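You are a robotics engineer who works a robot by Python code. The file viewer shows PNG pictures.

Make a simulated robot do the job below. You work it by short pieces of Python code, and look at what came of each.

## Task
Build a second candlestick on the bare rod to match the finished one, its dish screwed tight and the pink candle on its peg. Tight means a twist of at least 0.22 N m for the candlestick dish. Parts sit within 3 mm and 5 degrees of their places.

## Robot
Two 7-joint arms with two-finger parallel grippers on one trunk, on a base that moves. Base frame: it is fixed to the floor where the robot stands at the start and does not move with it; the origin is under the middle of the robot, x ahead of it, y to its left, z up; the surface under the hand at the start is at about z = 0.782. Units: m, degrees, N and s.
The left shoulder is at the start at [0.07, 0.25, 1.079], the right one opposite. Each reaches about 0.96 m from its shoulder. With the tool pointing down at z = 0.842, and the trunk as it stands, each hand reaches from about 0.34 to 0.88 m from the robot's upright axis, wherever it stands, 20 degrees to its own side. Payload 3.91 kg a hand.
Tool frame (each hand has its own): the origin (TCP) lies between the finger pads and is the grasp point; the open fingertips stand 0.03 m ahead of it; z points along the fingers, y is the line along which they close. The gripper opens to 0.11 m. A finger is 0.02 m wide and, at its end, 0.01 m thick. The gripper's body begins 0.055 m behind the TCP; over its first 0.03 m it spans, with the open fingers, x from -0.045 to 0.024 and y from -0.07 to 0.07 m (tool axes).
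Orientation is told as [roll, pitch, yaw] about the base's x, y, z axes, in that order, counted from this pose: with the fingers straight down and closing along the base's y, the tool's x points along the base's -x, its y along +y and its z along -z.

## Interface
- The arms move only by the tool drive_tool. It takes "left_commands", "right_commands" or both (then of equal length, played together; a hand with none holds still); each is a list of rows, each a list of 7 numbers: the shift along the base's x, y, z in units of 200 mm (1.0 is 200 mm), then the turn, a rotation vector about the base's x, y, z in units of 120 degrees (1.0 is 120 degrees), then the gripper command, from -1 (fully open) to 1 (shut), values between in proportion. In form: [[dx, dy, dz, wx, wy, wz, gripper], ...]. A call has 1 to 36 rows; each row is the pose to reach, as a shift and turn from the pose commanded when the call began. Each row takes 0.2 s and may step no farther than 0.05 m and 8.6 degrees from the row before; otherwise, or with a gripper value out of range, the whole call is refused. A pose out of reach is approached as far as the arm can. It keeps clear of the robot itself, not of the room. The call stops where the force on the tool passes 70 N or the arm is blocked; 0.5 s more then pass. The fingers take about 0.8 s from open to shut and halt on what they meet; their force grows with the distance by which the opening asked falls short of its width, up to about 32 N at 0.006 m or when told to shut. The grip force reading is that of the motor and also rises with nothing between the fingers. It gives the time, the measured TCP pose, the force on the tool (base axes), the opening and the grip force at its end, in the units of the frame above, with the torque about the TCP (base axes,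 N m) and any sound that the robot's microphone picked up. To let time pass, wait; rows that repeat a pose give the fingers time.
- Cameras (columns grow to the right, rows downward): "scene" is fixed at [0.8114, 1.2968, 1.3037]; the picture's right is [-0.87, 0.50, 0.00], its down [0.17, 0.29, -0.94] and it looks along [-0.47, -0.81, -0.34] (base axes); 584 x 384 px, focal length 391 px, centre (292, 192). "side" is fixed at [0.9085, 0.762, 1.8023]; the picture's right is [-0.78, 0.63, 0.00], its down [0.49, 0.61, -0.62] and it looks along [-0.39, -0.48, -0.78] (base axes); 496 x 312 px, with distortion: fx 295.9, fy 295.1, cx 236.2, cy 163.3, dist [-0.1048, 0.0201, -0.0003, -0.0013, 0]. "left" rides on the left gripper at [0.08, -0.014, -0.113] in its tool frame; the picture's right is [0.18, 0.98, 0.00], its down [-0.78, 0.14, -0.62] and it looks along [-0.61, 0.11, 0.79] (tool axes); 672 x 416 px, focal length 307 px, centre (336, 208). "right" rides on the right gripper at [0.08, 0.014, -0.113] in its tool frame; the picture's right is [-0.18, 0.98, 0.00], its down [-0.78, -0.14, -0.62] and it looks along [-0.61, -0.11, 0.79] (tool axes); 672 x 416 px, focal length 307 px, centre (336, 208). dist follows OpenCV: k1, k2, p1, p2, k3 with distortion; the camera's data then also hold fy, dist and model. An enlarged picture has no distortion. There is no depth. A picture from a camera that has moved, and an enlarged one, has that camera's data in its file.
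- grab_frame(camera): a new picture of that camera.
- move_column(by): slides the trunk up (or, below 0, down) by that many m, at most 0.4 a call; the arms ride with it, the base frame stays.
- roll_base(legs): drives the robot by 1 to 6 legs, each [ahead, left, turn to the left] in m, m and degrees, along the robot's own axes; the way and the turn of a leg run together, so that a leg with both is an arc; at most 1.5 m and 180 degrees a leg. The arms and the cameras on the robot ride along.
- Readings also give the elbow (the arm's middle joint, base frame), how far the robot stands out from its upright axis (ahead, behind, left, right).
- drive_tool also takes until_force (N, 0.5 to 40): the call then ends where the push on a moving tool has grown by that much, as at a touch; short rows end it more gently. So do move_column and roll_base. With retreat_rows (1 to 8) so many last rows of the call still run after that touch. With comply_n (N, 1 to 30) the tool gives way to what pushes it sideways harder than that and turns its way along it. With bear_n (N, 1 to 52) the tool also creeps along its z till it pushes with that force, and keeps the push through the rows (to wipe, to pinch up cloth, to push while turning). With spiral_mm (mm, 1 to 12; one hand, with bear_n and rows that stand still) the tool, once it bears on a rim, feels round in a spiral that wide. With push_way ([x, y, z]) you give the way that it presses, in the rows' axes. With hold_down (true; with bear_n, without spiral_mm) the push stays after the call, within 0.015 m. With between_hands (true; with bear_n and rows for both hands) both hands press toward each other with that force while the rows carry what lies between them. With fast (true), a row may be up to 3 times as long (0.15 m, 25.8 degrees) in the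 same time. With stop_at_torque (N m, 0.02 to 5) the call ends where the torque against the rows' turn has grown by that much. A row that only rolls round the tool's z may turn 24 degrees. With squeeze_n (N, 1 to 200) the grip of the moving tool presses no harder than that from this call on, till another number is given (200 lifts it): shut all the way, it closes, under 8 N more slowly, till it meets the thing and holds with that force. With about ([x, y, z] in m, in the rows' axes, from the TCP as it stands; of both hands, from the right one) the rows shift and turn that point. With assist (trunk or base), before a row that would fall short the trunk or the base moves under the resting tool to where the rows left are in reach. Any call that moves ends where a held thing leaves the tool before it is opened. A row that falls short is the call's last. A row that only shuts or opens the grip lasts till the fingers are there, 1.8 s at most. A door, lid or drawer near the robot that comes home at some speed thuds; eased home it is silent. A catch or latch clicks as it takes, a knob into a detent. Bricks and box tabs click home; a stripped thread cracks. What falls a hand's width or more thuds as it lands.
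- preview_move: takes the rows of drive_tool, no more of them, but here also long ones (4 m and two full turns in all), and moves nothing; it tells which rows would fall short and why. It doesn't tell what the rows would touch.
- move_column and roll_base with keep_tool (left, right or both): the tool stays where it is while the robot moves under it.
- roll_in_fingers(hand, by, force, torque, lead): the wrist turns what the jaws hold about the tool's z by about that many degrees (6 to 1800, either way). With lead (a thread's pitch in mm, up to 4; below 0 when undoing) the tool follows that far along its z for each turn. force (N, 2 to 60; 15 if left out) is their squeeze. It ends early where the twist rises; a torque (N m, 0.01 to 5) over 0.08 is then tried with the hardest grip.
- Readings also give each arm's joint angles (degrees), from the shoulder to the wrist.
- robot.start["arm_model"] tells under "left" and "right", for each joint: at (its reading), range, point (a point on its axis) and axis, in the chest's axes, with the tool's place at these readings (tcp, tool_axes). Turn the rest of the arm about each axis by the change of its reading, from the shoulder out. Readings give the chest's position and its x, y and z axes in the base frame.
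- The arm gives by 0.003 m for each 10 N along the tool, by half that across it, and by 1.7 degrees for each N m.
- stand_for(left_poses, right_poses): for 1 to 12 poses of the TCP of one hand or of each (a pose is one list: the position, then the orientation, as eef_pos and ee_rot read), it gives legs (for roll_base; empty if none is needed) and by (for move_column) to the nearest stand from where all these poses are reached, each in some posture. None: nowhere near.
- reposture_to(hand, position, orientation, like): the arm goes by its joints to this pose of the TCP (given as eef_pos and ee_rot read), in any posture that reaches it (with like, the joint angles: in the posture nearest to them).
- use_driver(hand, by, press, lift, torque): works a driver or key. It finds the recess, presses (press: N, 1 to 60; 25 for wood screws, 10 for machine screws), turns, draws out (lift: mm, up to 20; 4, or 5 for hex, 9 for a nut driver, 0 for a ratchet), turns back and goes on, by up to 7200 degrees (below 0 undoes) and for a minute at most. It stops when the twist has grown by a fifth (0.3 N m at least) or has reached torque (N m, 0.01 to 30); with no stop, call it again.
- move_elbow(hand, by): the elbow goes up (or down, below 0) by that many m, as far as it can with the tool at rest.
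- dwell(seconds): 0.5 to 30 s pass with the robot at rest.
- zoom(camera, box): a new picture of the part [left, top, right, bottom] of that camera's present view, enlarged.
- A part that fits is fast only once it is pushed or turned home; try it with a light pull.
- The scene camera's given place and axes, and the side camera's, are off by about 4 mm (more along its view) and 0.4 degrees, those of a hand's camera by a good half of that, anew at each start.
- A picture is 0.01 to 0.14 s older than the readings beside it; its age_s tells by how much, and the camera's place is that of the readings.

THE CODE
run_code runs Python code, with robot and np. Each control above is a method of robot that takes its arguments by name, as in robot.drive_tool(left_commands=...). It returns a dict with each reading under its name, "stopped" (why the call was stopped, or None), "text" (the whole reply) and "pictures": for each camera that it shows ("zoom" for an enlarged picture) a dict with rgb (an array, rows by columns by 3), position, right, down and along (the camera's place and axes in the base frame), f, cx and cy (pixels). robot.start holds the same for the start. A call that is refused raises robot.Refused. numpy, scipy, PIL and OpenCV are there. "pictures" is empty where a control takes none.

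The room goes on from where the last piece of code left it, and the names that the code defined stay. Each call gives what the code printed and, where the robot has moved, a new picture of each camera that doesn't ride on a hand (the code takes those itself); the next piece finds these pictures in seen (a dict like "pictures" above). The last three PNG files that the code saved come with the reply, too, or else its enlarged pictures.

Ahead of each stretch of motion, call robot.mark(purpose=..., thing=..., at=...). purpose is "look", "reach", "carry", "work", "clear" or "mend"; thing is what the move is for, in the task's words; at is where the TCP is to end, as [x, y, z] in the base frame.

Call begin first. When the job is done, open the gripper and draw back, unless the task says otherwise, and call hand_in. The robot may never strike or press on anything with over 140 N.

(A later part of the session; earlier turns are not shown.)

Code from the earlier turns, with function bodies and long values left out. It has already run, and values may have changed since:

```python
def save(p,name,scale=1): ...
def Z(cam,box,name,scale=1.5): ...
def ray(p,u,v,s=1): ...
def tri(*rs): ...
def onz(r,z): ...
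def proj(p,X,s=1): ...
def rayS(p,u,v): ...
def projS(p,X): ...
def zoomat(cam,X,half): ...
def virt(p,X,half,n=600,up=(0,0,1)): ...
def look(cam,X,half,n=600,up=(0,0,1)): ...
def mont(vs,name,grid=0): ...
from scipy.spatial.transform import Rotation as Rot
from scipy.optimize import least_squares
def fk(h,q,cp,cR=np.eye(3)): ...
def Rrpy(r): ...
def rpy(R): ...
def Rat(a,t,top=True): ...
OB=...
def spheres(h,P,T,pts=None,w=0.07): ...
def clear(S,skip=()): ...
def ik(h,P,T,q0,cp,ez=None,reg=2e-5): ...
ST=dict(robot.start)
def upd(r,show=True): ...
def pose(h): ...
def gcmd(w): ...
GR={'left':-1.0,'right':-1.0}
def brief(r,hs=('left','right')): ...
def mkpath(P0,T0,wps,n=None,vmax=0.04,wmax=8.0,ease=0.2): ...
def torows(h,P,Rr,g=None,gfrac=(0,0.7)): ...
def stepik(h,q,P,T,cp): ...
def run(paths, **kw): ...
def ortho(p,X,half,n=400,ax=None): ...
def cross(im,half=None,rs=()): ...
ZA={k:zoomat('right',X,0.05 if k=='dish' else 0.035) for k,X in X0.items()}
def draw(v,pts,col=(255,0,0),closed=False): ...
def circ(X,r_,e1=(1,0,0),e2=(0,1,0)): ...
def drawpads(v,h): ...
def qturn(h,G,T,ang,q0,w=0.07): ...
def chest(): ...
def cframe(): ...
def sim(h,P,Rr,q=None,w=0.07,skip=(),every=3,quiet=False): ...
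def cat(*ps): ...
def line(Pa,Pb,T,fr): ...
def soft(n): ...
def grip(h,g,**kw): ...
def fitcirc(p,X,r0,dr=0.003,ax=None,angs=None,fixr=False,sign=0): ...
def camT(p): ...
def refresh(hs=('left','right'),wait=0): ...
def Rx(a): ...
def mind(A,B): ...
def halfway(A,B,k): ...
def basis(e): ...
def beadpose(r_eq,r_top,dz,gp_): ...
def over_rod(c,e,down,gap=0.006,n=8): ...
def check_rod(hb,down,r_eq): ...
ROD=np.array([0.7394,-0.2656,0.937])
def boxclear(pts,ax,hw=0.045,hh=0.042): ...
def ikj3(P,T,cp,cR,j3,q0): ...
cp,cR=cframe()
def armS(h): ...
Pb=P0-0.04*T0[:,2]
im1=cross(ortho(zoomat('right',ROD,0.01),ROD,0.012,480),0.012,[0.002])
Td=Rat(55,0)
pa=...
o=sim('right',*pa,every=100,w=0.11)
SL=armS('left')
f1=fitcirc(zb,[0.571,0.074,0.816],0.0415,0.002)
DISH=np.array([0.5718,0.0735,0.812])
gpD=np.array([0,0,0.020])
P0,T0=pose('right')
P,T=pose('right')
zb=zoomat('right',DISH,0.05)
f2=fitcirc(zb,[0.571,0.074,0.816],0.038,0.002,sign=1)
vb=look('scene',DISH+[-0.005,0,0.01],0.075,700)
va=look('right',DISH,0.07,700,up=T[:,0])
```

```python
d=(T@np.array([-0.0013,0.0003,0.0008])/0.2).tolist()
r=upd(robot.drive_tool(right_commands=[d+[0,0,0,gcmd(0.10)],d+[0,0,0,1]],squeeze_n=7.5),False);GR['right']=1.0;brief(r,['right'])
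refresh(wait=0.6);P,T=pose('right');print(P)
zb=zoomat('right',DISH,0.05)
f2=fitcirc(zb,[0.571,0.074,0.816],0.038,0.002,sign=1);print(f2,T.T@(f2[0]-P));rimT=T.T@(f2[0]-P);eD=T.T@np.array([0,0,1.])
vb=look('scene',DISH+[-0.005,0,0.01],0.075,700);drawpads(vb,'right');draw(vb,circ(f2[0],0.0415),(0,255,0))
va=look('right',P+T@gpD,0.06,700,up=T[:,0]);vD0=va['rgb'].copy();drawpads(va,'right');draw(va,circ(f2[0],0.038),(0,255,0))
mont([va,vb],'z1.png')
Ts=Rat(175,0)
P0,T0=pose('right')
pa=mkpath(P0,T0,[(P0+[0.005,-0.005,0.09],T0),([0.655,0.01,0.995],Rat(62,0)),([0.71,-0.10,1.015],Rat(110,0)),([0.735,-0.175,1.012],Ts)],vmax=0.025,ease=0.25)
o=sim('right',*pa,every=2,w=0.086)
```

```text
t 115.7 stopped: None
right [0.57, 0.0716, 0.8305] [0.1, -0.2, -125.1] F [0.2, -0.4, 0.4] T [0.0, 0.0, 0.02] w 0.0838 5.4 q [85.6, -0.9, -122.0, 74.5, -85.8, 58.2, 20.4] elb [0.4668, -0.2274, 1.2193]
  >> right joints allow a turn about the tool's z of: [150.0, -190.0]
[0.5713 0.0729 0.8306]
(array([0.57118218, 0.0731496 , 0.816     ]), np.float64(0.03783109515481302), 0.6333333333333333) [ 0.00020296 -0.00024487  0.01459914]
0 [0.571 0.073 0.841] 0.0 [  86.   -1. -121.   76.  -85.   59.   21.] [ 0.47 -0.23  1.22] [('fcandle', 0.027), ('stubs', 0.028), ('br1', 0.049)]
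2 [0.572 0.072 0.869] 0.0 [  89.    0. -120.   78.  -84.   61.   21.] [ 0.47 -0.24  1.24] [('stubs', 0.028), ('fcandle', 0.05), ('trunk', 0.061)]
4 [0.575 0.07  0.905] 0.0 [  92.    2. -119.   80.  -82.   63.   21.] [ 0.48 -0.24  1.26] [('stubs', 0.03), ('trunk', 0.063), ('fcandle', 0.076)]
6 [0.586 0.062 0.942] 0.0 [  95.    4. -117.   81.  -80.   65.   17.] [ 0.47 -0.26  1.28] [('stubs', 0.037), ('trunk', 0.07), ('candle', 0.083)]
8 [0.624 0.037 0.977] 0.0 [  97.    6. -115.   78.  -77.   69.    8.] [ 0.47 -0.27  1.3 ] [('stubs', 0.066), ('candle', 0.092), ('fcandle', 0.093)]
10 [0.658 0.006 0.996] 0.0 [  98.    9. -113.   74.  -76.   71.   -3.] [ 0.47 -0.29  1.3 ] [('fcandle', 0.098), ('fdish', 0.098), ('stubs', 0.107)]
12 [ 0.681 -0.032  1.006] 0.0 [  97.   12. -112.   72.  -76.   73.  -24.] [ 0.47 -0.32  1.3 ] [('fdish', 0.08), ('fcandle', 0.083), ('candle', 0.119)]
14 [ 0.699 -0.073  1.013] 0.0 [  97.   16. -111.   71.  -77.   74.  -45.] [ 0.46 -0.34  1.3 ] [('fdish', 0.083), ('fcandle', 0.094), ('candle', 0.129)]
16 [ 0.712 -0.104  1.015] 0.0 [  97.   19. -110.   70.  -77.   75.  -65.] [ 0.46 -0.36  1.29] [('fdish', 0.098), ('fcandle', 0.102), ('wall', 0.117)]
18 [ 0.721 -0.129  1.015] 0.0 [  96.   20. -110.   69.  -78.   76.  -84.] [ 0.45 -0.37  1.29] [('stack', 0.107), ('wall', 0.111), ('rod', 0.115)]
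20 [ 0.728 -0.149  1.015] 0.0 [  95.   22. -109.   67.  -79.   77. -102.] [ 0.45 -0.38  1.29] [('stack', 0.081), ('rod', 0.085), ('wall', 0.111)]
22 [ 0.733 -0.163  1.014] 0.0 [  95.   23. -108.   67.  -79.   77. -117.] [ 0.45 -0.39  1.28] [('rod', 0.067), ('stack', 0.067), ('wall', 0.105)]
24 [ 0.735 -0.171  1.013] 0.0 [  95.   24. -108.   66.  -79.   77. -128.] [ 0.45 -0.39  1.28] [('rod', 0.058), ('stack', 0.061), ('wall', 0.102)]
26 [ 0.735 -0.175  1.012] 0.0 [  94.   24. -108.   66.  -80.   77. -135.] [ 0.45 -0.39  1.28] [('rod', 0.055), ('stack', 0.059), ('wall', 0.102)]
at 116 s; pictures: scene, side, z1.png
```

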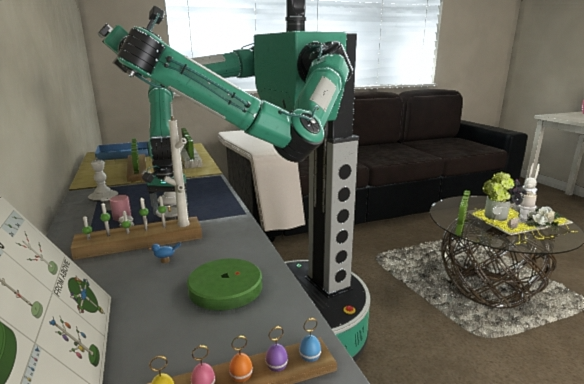

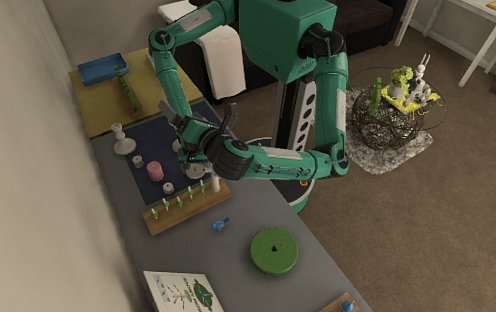

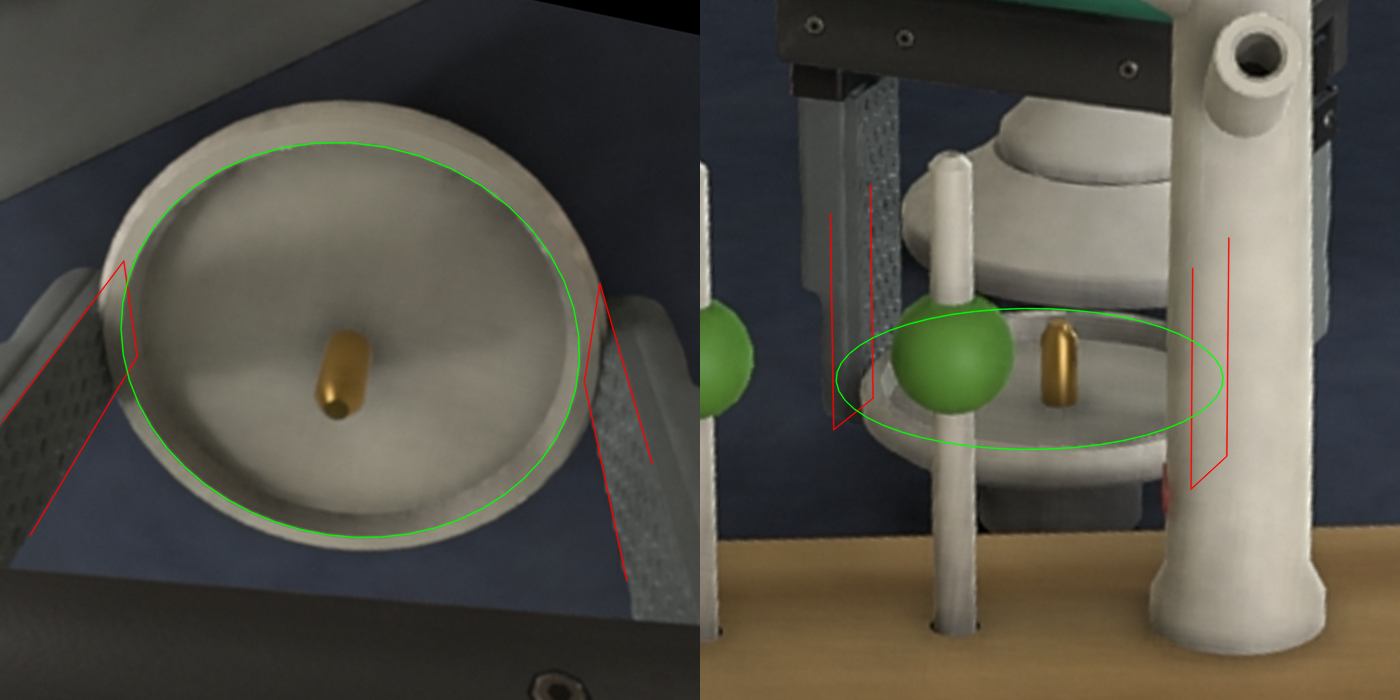

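```python
robot.mark(purpose='carry',thing='candlestick dish',at=[0.7397,-0.2656,0.985])
Ts=Rat(180,0)
pa=mkpath(P0,T0,[(P0+[0.005,-0.005,0.09],T0),([0.655,0.01,0.995],Rat(64,0)),([0.712,-0.09,1.012],Rat(115,0)),([0.742,-0.165,1.01],Ts)],vmax=0.025,ease=0.25)
r=run({'right':pa},squeeze_n=18)
refresh(wait=0.8);P,T=pose('right');print(P)
va=look('right',P+T@gpD,0.06,700,up=T[:,0]);draw(va,circ(P+T@rimT,0.038),(0,255,0))
f2=fitcirc(zoomat('right',P+T@rimT,0.05),P+T@rimT,0.038,0.002,sign=1);print(f2,T.T@(f2[0]-P))
vb=look('scene',P+[-0.005,0,-0.02],0.06,700);drawpads(vb,'right')
mont([va,vb],'z1.png')
mont([cross(ortho(zoomat('right',ROD,0.01),ROD,0.012,480),0.012,[0.002]),cross(ortho(zoomat('right',ROD,0.03),ROD-[0,0,0.013],0.03,480),0.03,[0.016]),look('scene',[0.52,-0.095,0.92],0.15,480)],'z2.png')
```

```text
t 121.8 stopped: None
right [0.7401, -0.1659, 1.0093] [-0.1, 0.5, 0.3] F [-0.5, 0.0, -0.6] T [0.07, -0.01, 0.03] w 0.0833 16.0 q [93.5, 22.2, -106.3, 63.8, -80.2, 78.3, -140.3] elb [0.4459, -0.3836, 1.2773]
  >> right joints allow a turn about the tool's z of: [320.0, -30.0]
[ 0.7403 -0.1655  1.0111]
(array([ 0.73982335, -0.16571224,  0.99650434]), np.float64(0.037646689903059534), 0.7) [ 0.00033242 -0.00016922  0.01460022]
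at 122 s; pictures: scene, side, z1.png, z2.png
```

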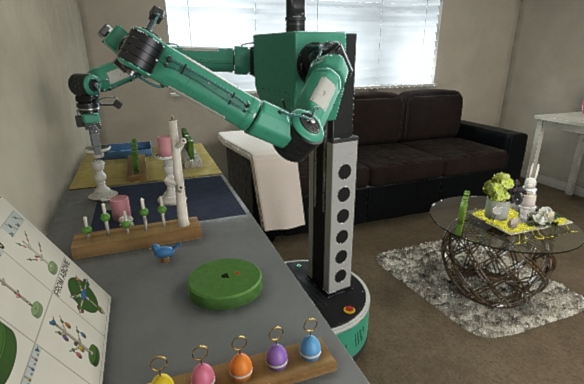

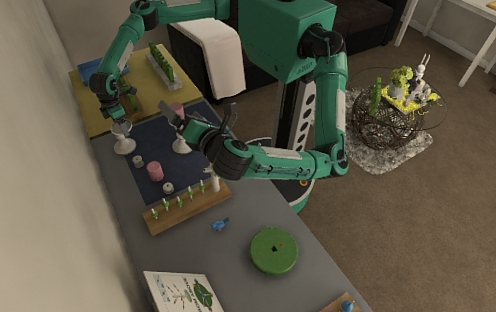

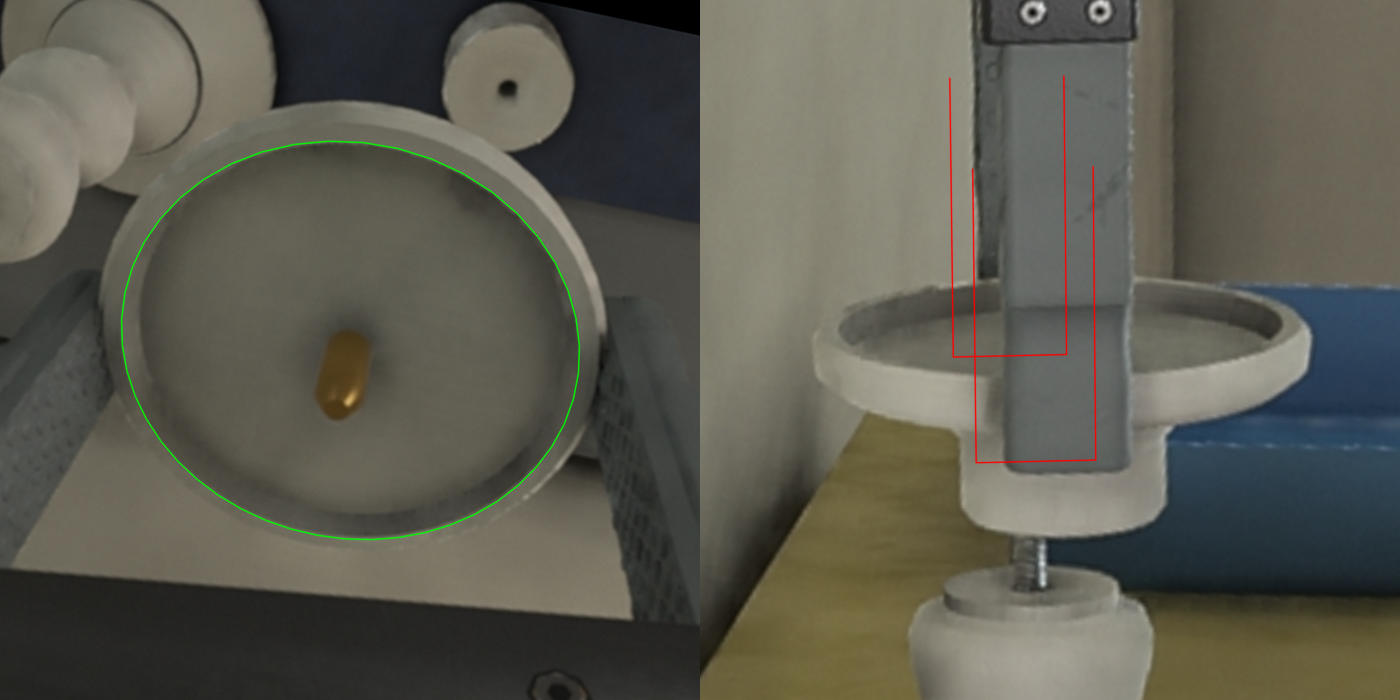

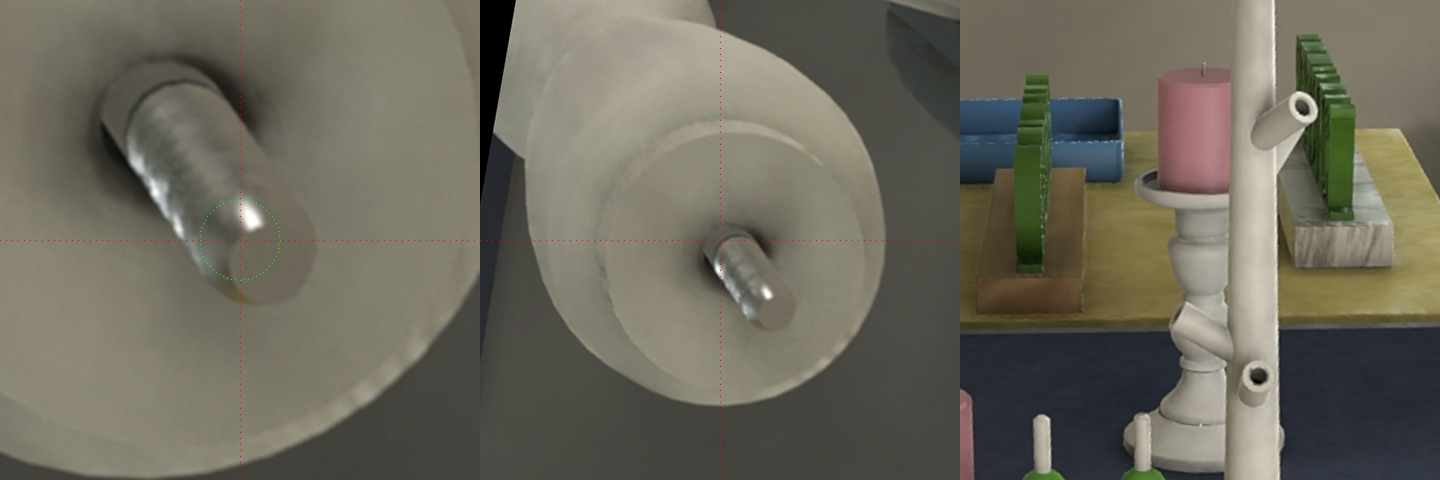

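```python
ROD=np.array([0.7398,-0.2656,0.9375]);hD=np.array([0.0014,0,0.0486])
P0,T0=pose('right')
pa=mkpath(P0,T0,[(ROD+[0,0.006,0.013]-Ts@hD,Ts),(ROD+[0,0,0.005]-Ts@hD,Ts)],n=9,ease=0.45)
r=run({'right':pa});refresh(wait=0.8);P,T=pose('right');print(P+T@hD-ROD,rpy(T),np.degrees(T@eD))
vs=look('scene',ROD+[-0.0056,0,0.005],0.05,700);vd=look('side',ROD+[0,0,0.005],0.05,700)
mont([cross(vs['rgb']),cross(vd['rgb'])],'z1.png')
va=look('right',ROD-[0,0,0.04],0.1,700,up=T[:,0])
for zz,rr in((0.789,0.0515),(0.8085,0.0275)): draw(va,circ([ROD[0],ROD[1],zz+0.002],rr),(0,255,0))
mont([va,look('left',ROD+[0,0,0.005],0.06,700)],'z2.png')
```

```text
t 124.1 stopped: None
right [0.7411, -0.267, 0.9912] [0.1, -0.3, -0.3] F [0.3, -0.5, 0.2] T [-0.02, 0.03, -0.01] w 0.0833 15.8 q [93.0, 31.3, -108.1, 65.3, -80.7, 75.7, -147.4] elb [0.4185, -0.4425, 1.2698]
  >> right joints allow a turn about the tool's z of: [330.0, -20.0]
[0.00042748 0.0001723  0.00359655] [ 0.08 -0.15 -0.2 ] [ 0.10978991 -0.06038298 57.29564251]
at 124 s; pictures: scene, side, z1.png, z2.png
```

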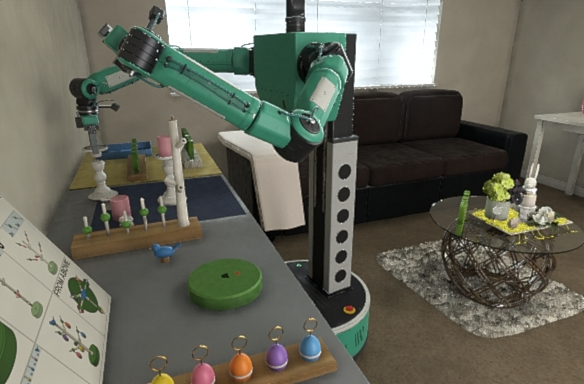

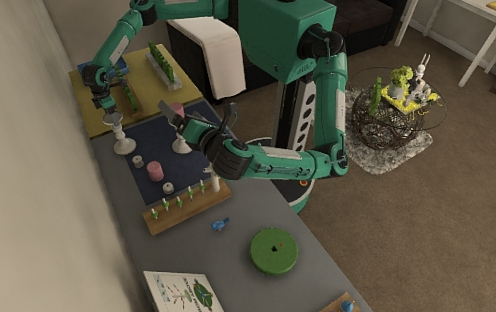

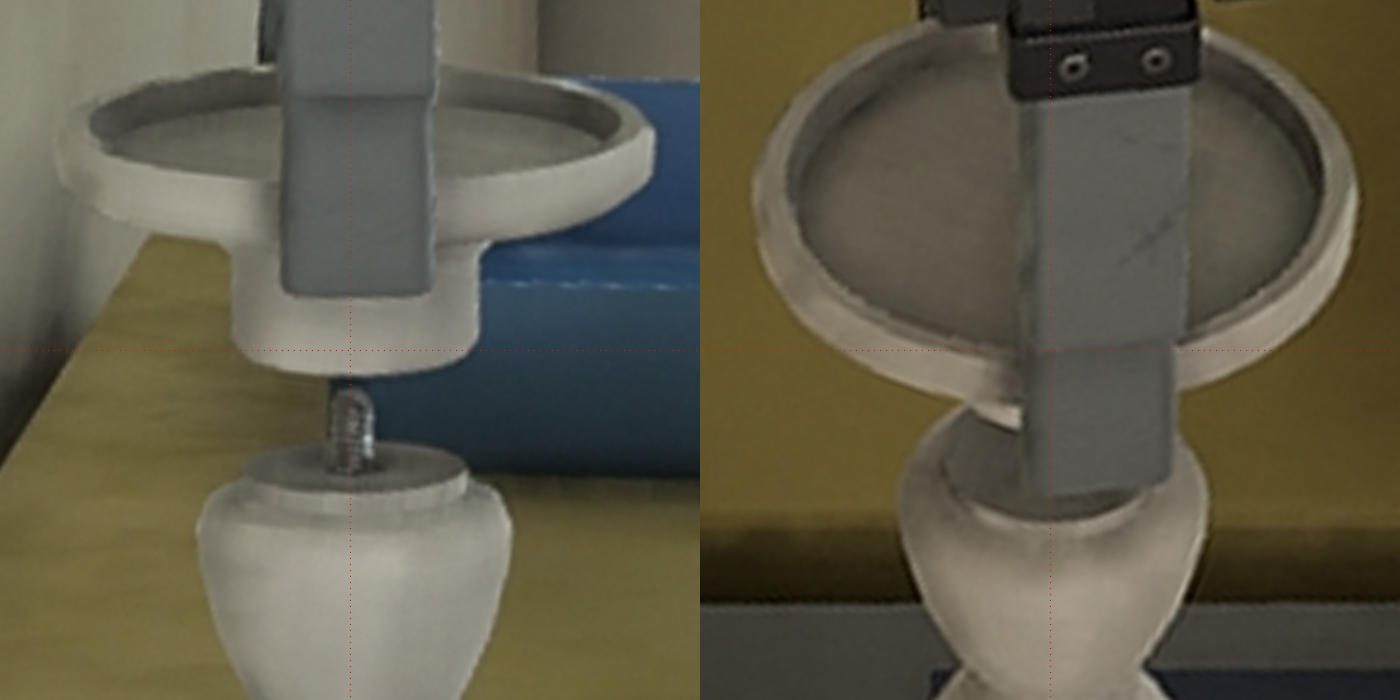

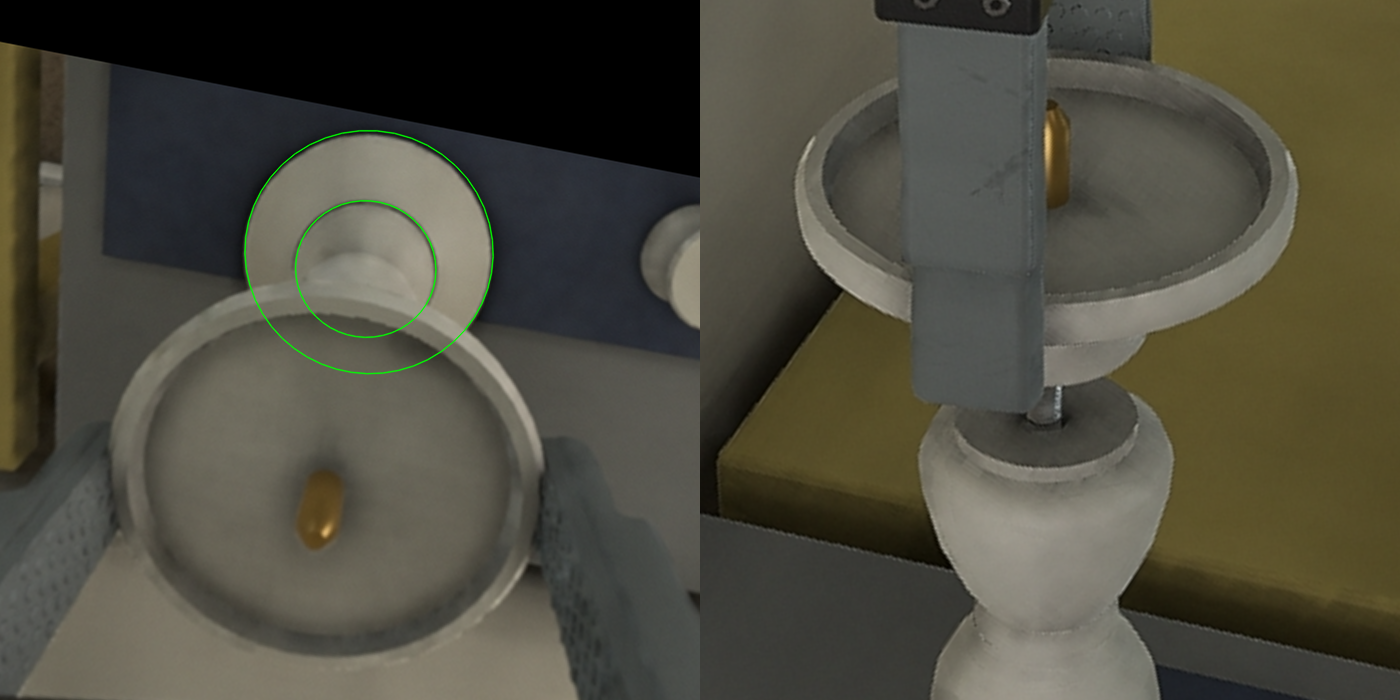

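```python
P0,T0=pose('right');Pstart=P0.copy()
Ps=[P0+[0.0005,0,-z_] for z_ in np.arange(1,13)*0.0013]
r=run({'right':(np.array(Ps),Rot.from_matrix([T0]*len(Ps)))},until_force=3.0)
def dishpic():
    refresh(wait=0.5);P,T=pose('right');print('P',P,'dz',round(P[2]-Pstart[2],4),rpy(T))
    vs=look('scene',ROD+[-0.0056,0,0.005],0.05,600);vl=look('left',ROD+[0,0,0.005],0.06,600);vw=look('scene',ROD+[-0.0056,0,-0.06],0.11,600)
    mont([cross(vs['rgb']),cross(vl['rgb']),cross(vw['rgb'])],'z1.png')
dishpic()
```

```text
t 127.0 stopped: stopped in row 12 (right hand): the force on the tool changed by as much as was asked; the commanded pose now lies on the row's line, as far along as the tool got
right [0.7415, -0.2661, 0.9763] [0.1, -0.3, -0.3] F [0.7, -0.4, -0.3] T [0.05, 0.01, 0.0] w 0.0833 16.0 q [91.8, 31.0, -108.2, 64.5, -81.1, 74.7, -147.7] elb [0.4178, -0.4424, 1.2616]
  >> right joints allow a turn about the tool's z of: [330.0, -20.0]
  >> stopped in row 12 (right hand): the force on the tool changed by as much as was asked; the commanded pose now lies on the row's line, as far along as the tool got
P [ 0.7414 -0.2659  0.9765] dz -0.0132 [ 0.07 -0.07 -0.19]
at 127 s; pictures: scene, side, z1.png
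```

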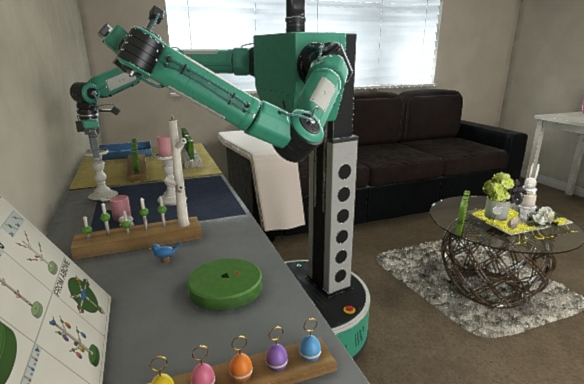

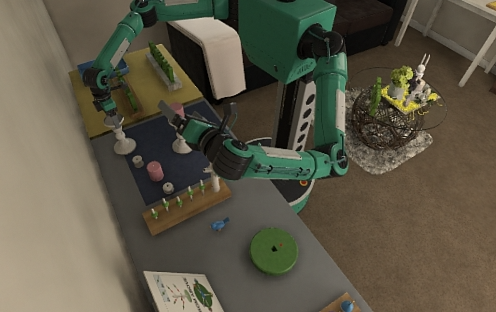

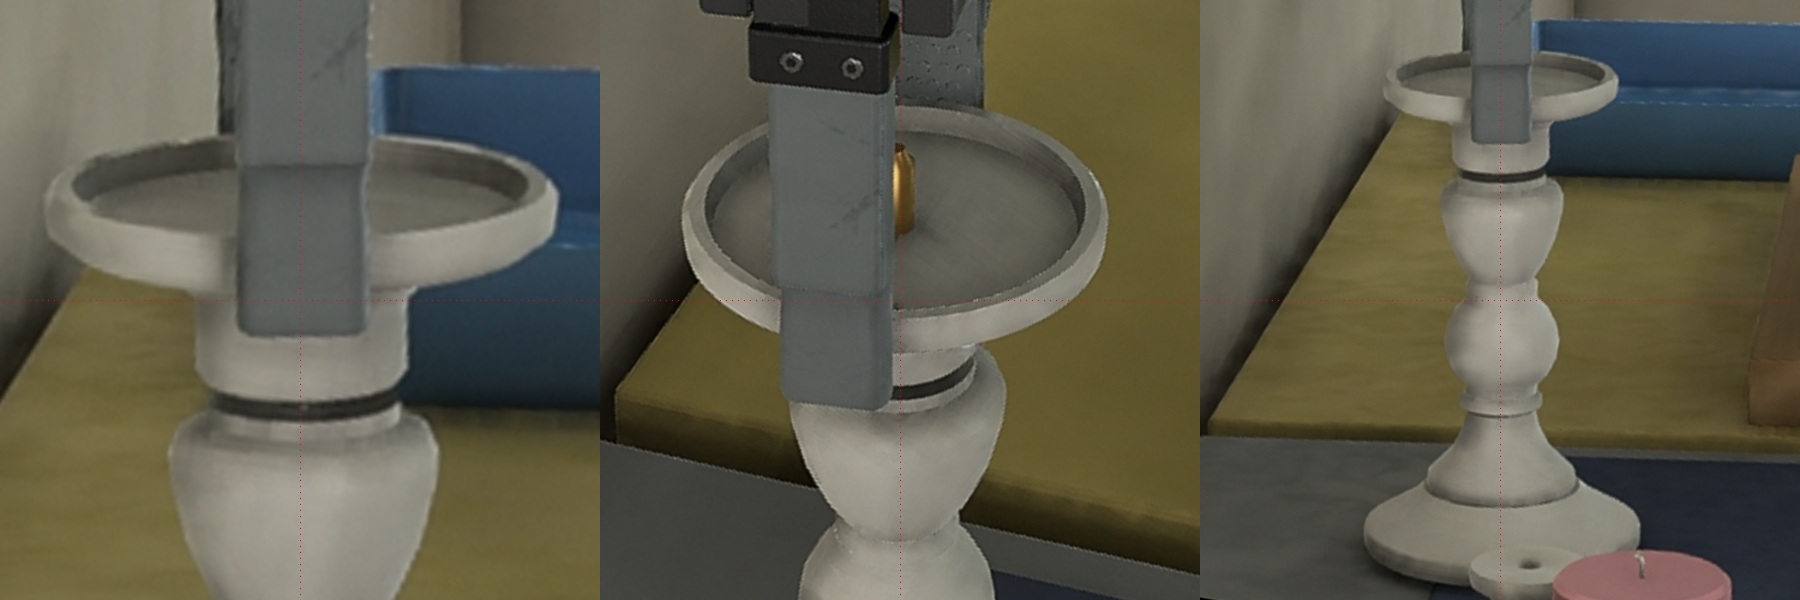

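```python
robot.mark(purpose='work',thing='candlestick dish',at=[0.7398,-0.2656,0.973])
def turn(angs,g=1.0,**kw):
    rows=[[0,0,0,0,0,-a/120,g] for a in angs]
    r=upd(robot.drive_tool(right_commands=rows,**kw),False);GR['right']=g;brief(r,['right']);return r
P,T=pose('right')
angs=np.cumsum([4,8]+[12]*24+[8,4])
try:
    r=turn(angs,bear_n=5,stop_at_torque=0.15,about=(T@[0.0014,0,0]).tolist())
except robot.Refused as ex:
    print('refused',ex)
    r=turn(np.arange(1,37)*8.4,bear_n=5,stop_at_torque=0.15,about=(T@[0.0014,0,0]).tolist())
dishpic()
```

```text
t 132.9 stopped: None
right [0.7416, -0.2651, 0.9753] [0.1, -0.2, 47.9] F [0.8, -0.3, 3.6] T [-0.01, 0.02, 0.03] w 0.0833 15.7 q [95.9, 29.3, -117.0, 64.5, -74.2, 70.4, 163.0] elb [0.4259, -0.4305, 1.2848]
  >> right joints allow a turn about the tool's z of: [10.0, -330.0]
P [ 0.7399 -0.2651  0.9764] dz -0.0133 [ 0.1  -0.26 48.03]
at 133 s; pictures: scene, side, z1.png
```

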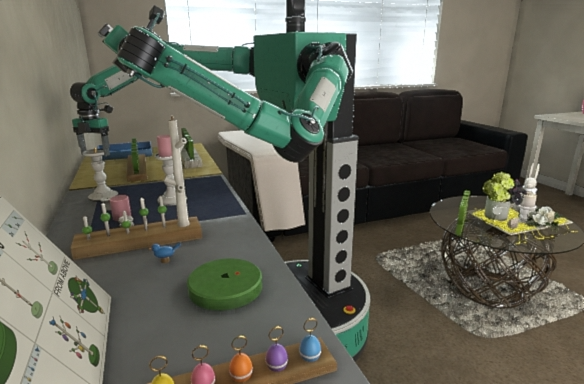

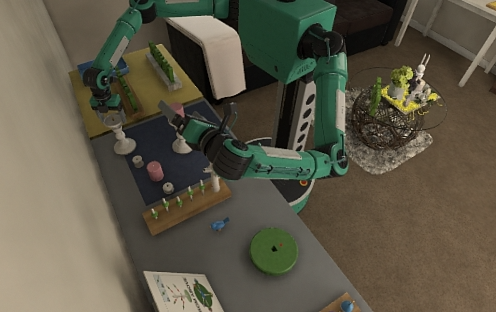

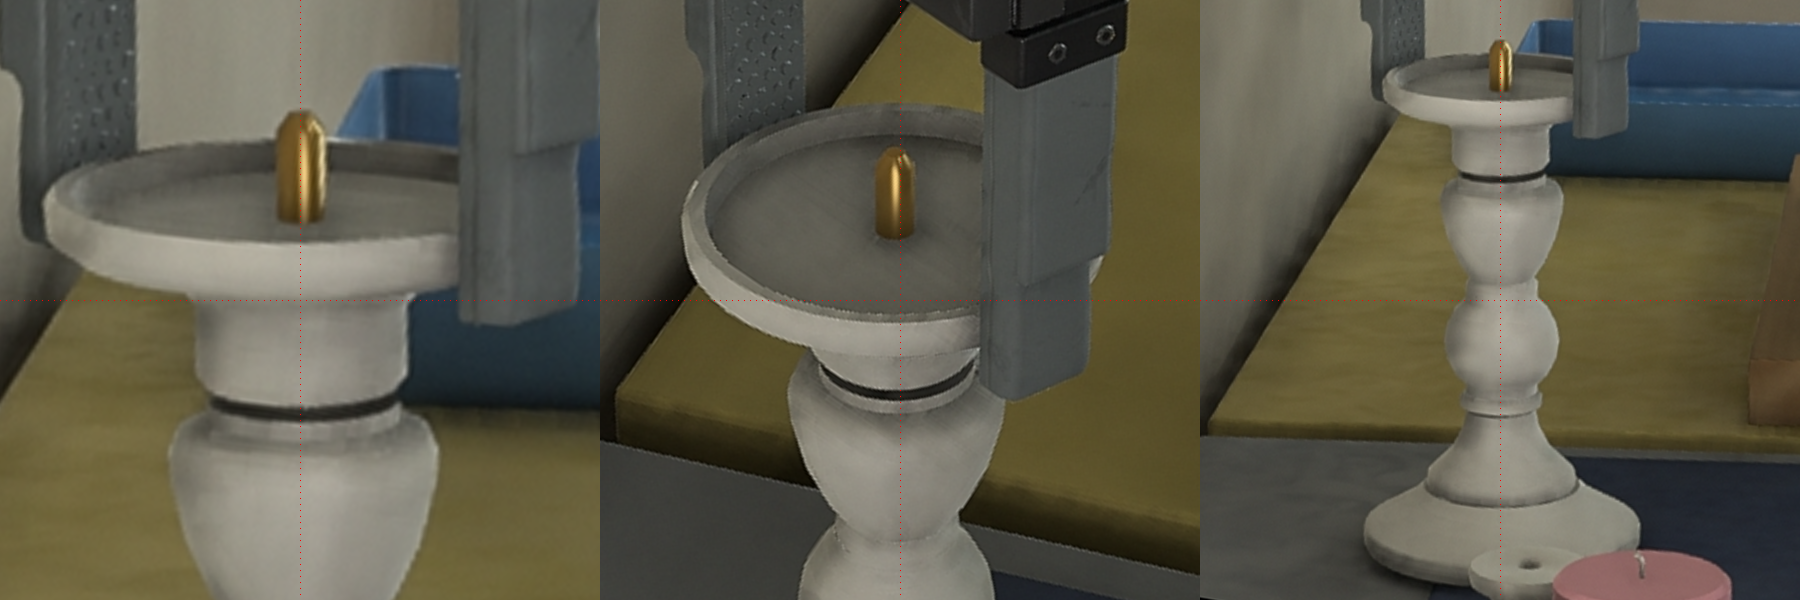

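```python
def gap():
    v=look('scene',ROD+[-0.0056,0,-0.016],0.02,400)['rgb'].astype(float).mean(2)[:,185:225].mean(1)
    i=150+v[150:260].argmin();lo=v[i];hi=np.median(v[i-70:i-40]);th=(lo+hi)/2
    a=i
    while v[a]<th:a-=1
    b=i
    while v[b]<th and b<399:b+=1
    print('gap mm',(b-a-1)/10,'edges',a,b,'dark',round(lo),round(hi))
gap()
def windback(ang,shift=(0,0,0)):
    n=int(np.ceil((ang-36)/23));steps=[0,6,12]+[(ang-36)/n]*n+[12,6];a=np.cumsum(steps);k=a/ang
    rows=[(np.array(shift)*kk/0.2).tolist()+[0,0,aa/120,gcmd(0.104)] for aa,kk in zip(a,k)]
    rows=[rows[0]]+rows
    r=upd(robot.drive_tool(right_commands=rows),False);GR['right']=rows[-1][6];brief(r,['right']);refresh(['right'],0.4)
def rimoff(zr):
    P,T=pose('right');X=np.array([P[0],P[1],zr]);f=fitcirc(zoomat('right',X,0.05),X,0.0377,0.003,sign=1);print('rim',f,T.T@(f[0]-P));return f[0]-P
P,T=pose('right');print(rimoff(P[2]-0.0126))
zrim=P[2]-0.0126
windback(318,T@[0.0014,0,0])
off=rimoff(zrim);print(off,pose('right')[0]);gap()
```

```text
gap mm 2.6 edges 174 201 dark 40 151
rim (array([ 0.73883031, -0.26616519,  0.9638    ]), np.float64(0.037217865755692296), 0.7583333333333333) [1.56447245e-03 6.09949107e-05 1.25931560e-02]
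[-0.00106969 -0.00106519 -0.0126    ]
t 137.8 stopped: None
right [0.74, -0.2661, 0.9728] [0.4, -0.4, 5.8] F [0.4, 1.4, 0.2] T [-0.02, 0.01, -0.01] w 0.1043 0.0 q [89.5, 31.9, -103.6, 65.2, -84.5, 76.5, -153.3] elb [0.4193, -0.4458, 1.245]
  >> right joints allow a turn about the tool's z of: [330.0, -10.0]
rim (array([ 0.73915615, -0.26461061,  0.9638    ]), np.float64(0.03726858795225674), 0.9) [ 1.54465244e-05 -1.44891438e-04  9.79970173e-03]
[ 5.61462226e-05 -1.10605756e-04 -9.80000000e-03] [ 0.7391 -0.2645  0.9736]
gap mm 2.6 edges 173 200 dark 41 142
at 138 s; pictures: scene, side, 419_zoom.png, 423_zoom.png, 425_zoom.png
```

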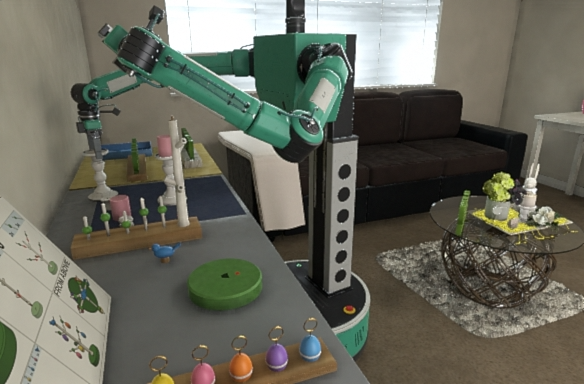

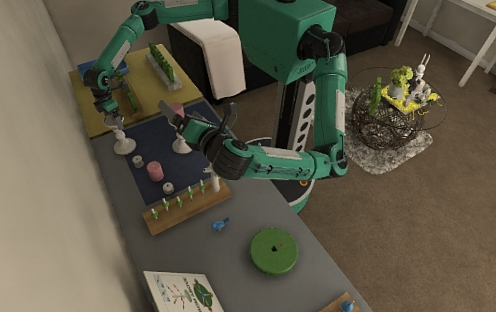

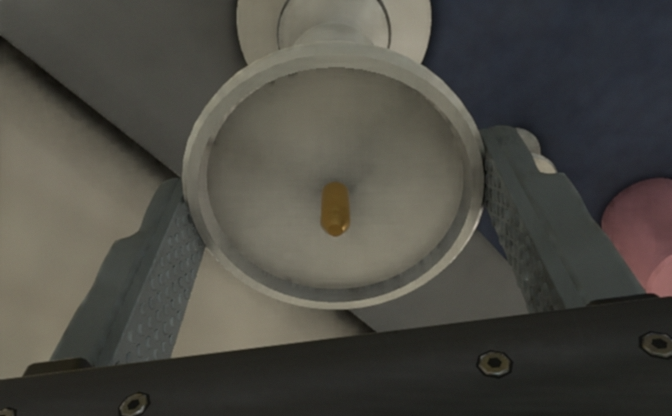

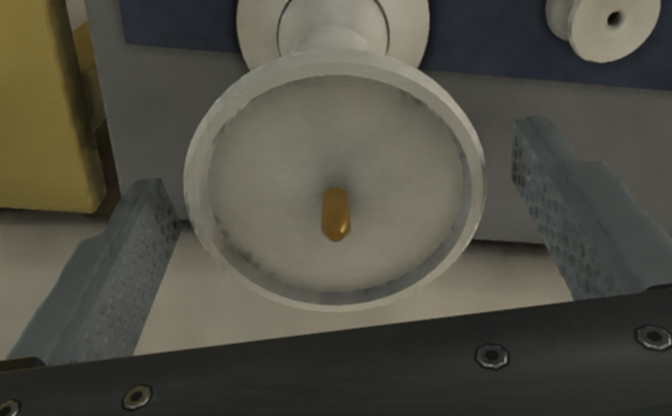

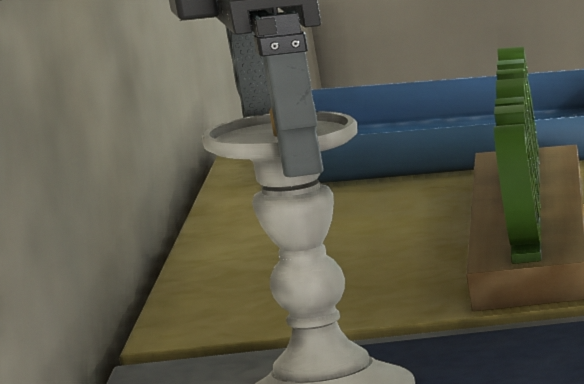

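```python
angs=np.r_[0,np.cumsum([5,10]+[16]*18+[9,4])]
r=turn(angs,bear_n=5,stop_at_torque=0.15,squeeze_n=12)
dishpic();gap()
```

```text
t 144.6 stopped: None
right [0.7408, -0.2672, 0.972] [0.1, -0.5, 50.2] F [-0.4, -1.8, 3.7] T [-0.04, 0.0, 0.02] w 0.0834 9.4 q [90.7, 31.3, -106.3, 64.7, -82.4, 75.2, 162.0] elb [0.4219, -0.4436, 1.2522]
  >> right joints allow a turn about the tool's z of: [10.0, -330.0]
P [ 0.7392 -0.2679  0.9724] dz -0.0173 [-0.08 -0.38 50.02]
gap mm 1.9 edges 181 201 dark 38 151
at 145 s; pictures: scene, side, z1.png
```

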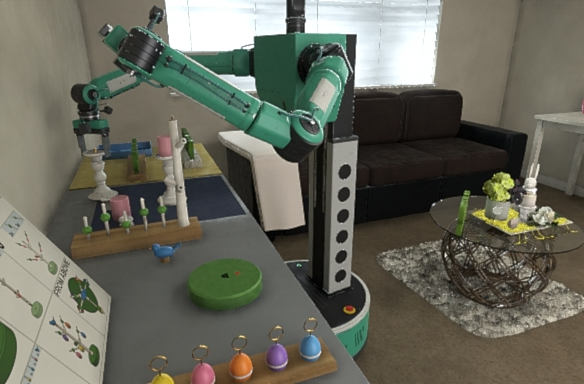

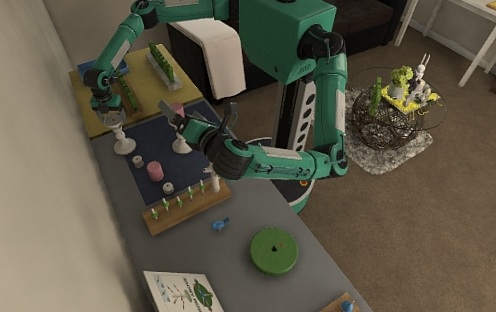

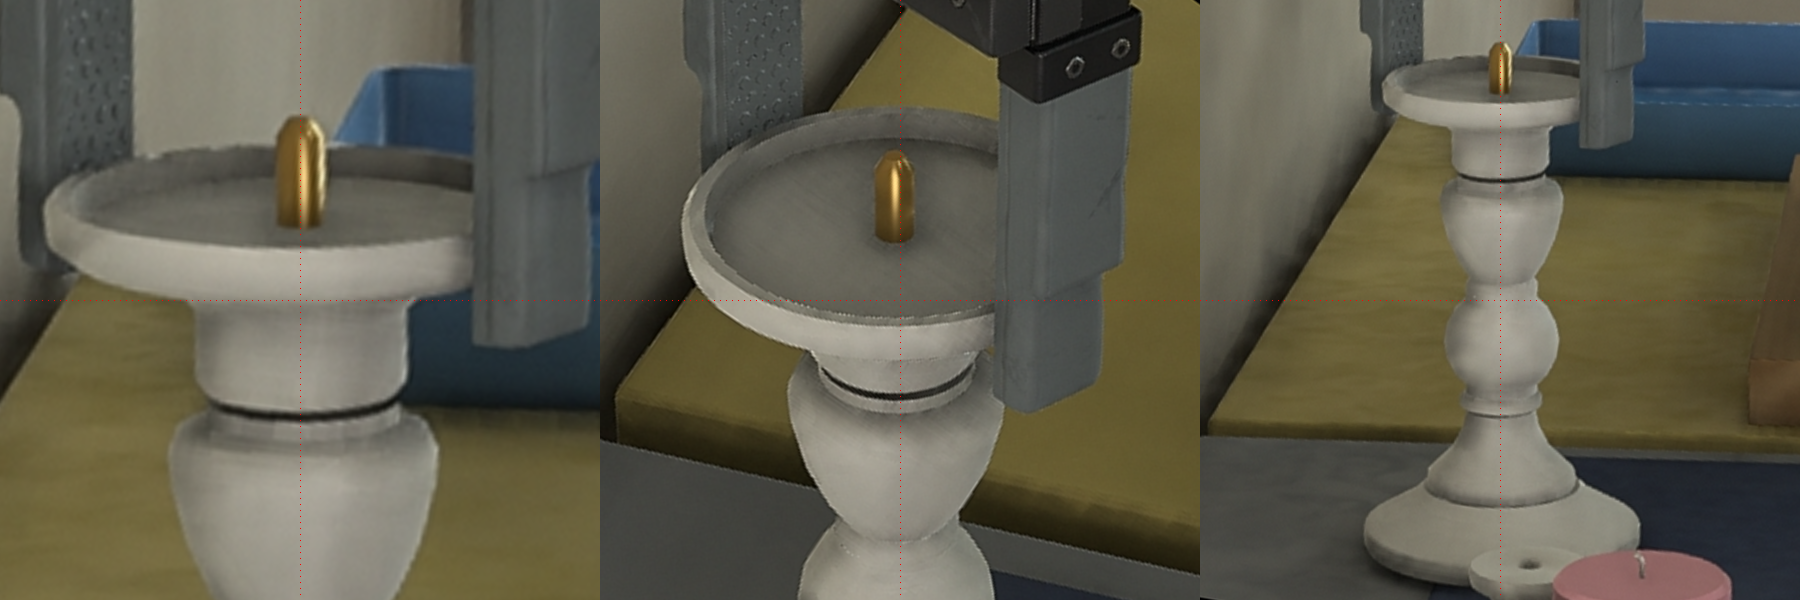

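```python
def turn(angs,g=1.0,shift=(0,0,0),**kw):
    rows=[(np.array(shift)/0.2).tolist()+[0,0,-a/120,g] for a in angs]
    r=upd(robot.drive_tool(right_commands=rows,**kw),False);GR['right']=g;brief(r,['right']);return r
def centre():
    # depth from the rim's known radius, so that the offset does not depend on the z reading
    P,T=pose('right');X=np.array([P[0],P[1],zrim]);p=zoomat('right',X,0.05);f=fitcirc(p,X,0.0374,0.003,sign=1)
    o=np.array(p['position']);X=o+(f[0]-o)*0.03725/f[1];d=X-P;print('centre',d.round(4),round(f[1],4),f[2]);d[2]=0
    assert np.linalg.norm(d)<0.004
    return d
zrim-=0.0009
windback(316,[0,0,0.002]);d=centre()
r=turn(angs,shift=d,bear_n=5,stop_at_torque=0.15,squeeze_n=12)
dishpic();gap()
```

```text
t 149.6 stopped: None
right [0.7402, -0.2667, 0.9713] [0.1, -0.4, 5.7] F [0.2, -0.3, 1.1] T [0.01, 0.01, -0.02] w 0.1037 0.1 q [86.9, 32.2, -98.7, 65.1, -88.2, 78.9, -153.0] elb [0.4167, -0.4485, 1.2311]
  >> right joints allow a turn about the tool's z of: [320.0, -10.0]
centre [ 0.0002  0.0002 -0.0088] 0.0372 0.9083333333333333
t 156.9 stopped: None
right [0.7403, -0.2664, 0.9684] [0.5, -0.3, 49.9] F [-1.5, -0.8, 6.2] T [0.04, 0.08, -0.01] w 0.0832 9.6 q [85.0, 32.0, -95.5, 64.1, -89.9, 80.4, 162.2] elb [0.4155, -0.4424, 1.2218]
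  >> right joints allow a turn about the tool's z of: [10.0, -330.0]
P [ 0.7404 -0.2657  0.9676] dz -0.0221 [ 0.33 -0.12 49.92]
gap mm 1.2 edges 189 202 dark 58 149
at 157 s; pictures: scene, side, z1.png
```

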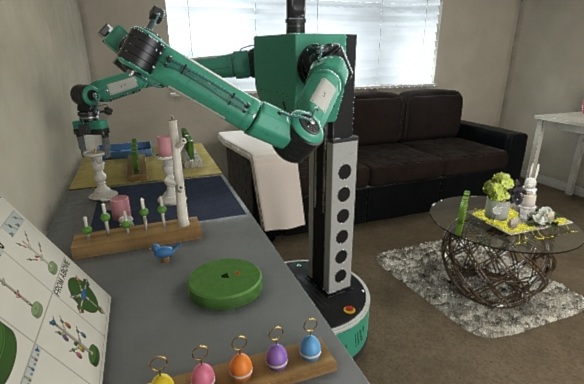

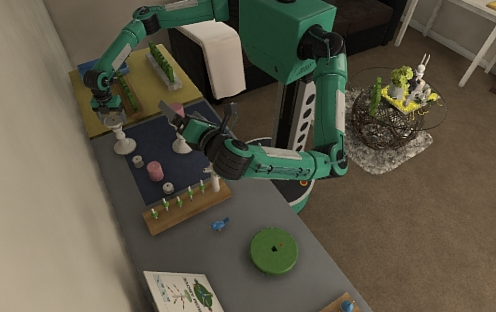

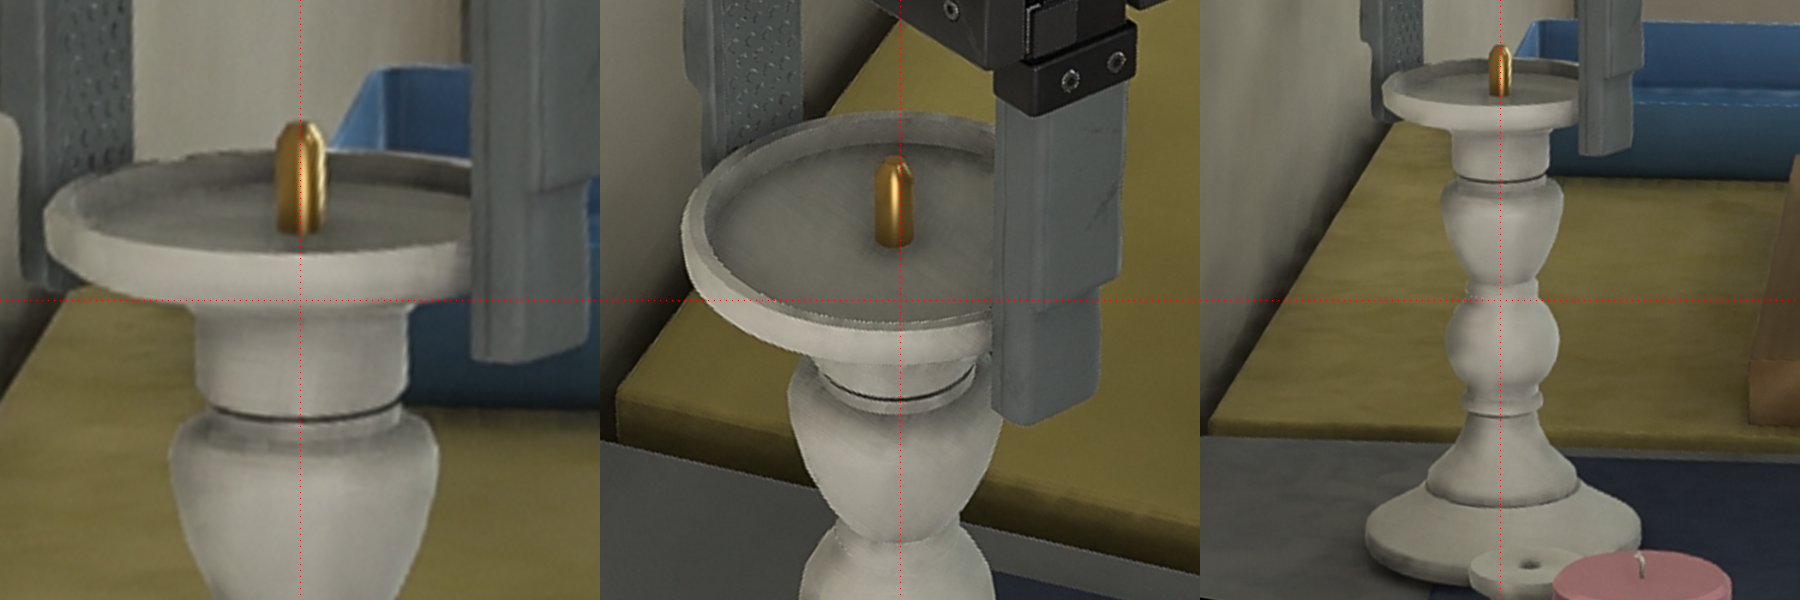

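```python
zrim-=0.0009
windback(316,[0,0,0.005]);d=centre()
angs2=np.r_[0,np.cumsum([5]+[11]*28+[3])]
r=turn(angs2,shift=d,bear_n=10,stop_at_torque=0.15,squeeze_n=18)
dishpic();gap()
```

```text
t 161.8 stopped: None
right [0.7416, -0.2657, 0.9724] [0.2, -0.2, 6.1] F [0.4, -0.1, 0.2] T [0.01, 0.01, 0.0] w 0.1035 0.1 q [84.8, 32.3, -95.0, 64.9, -90.8, 80.6, -153.3] elb [0.4163, -0.4473, 1.2209]
  >> right joints allow a turn about the tool's z of: [320.0, -10.0]
centre [-0.0004  0.0002 -0.0101] 0.0369 0.9
t 169.7 stopped: None
right [0.7405, -0.266, 0.9667] [0.1, -0.1, 50.0] F [-1.1, -0.7, 9.2] T [-0.04, -0.08, 0.01] w 0.0832 19.3 q [80.7, 31.9, -87.6, 64.0, -95.8, 84.0, 162.1] elb [0.4159, -0.447, 1.1984]
  >> right joints allow a turn about the tool's z of: [10.0, -330.0]
P [ 0.7398 -0.267   0.9678] dz -0.0219 [ 2.300e-01 -4.000e-02  5.004e+01]
gap mm 3.0 edges 229 260 dark 100 142
at 170 s; pictures: scene, side, z1.png
```

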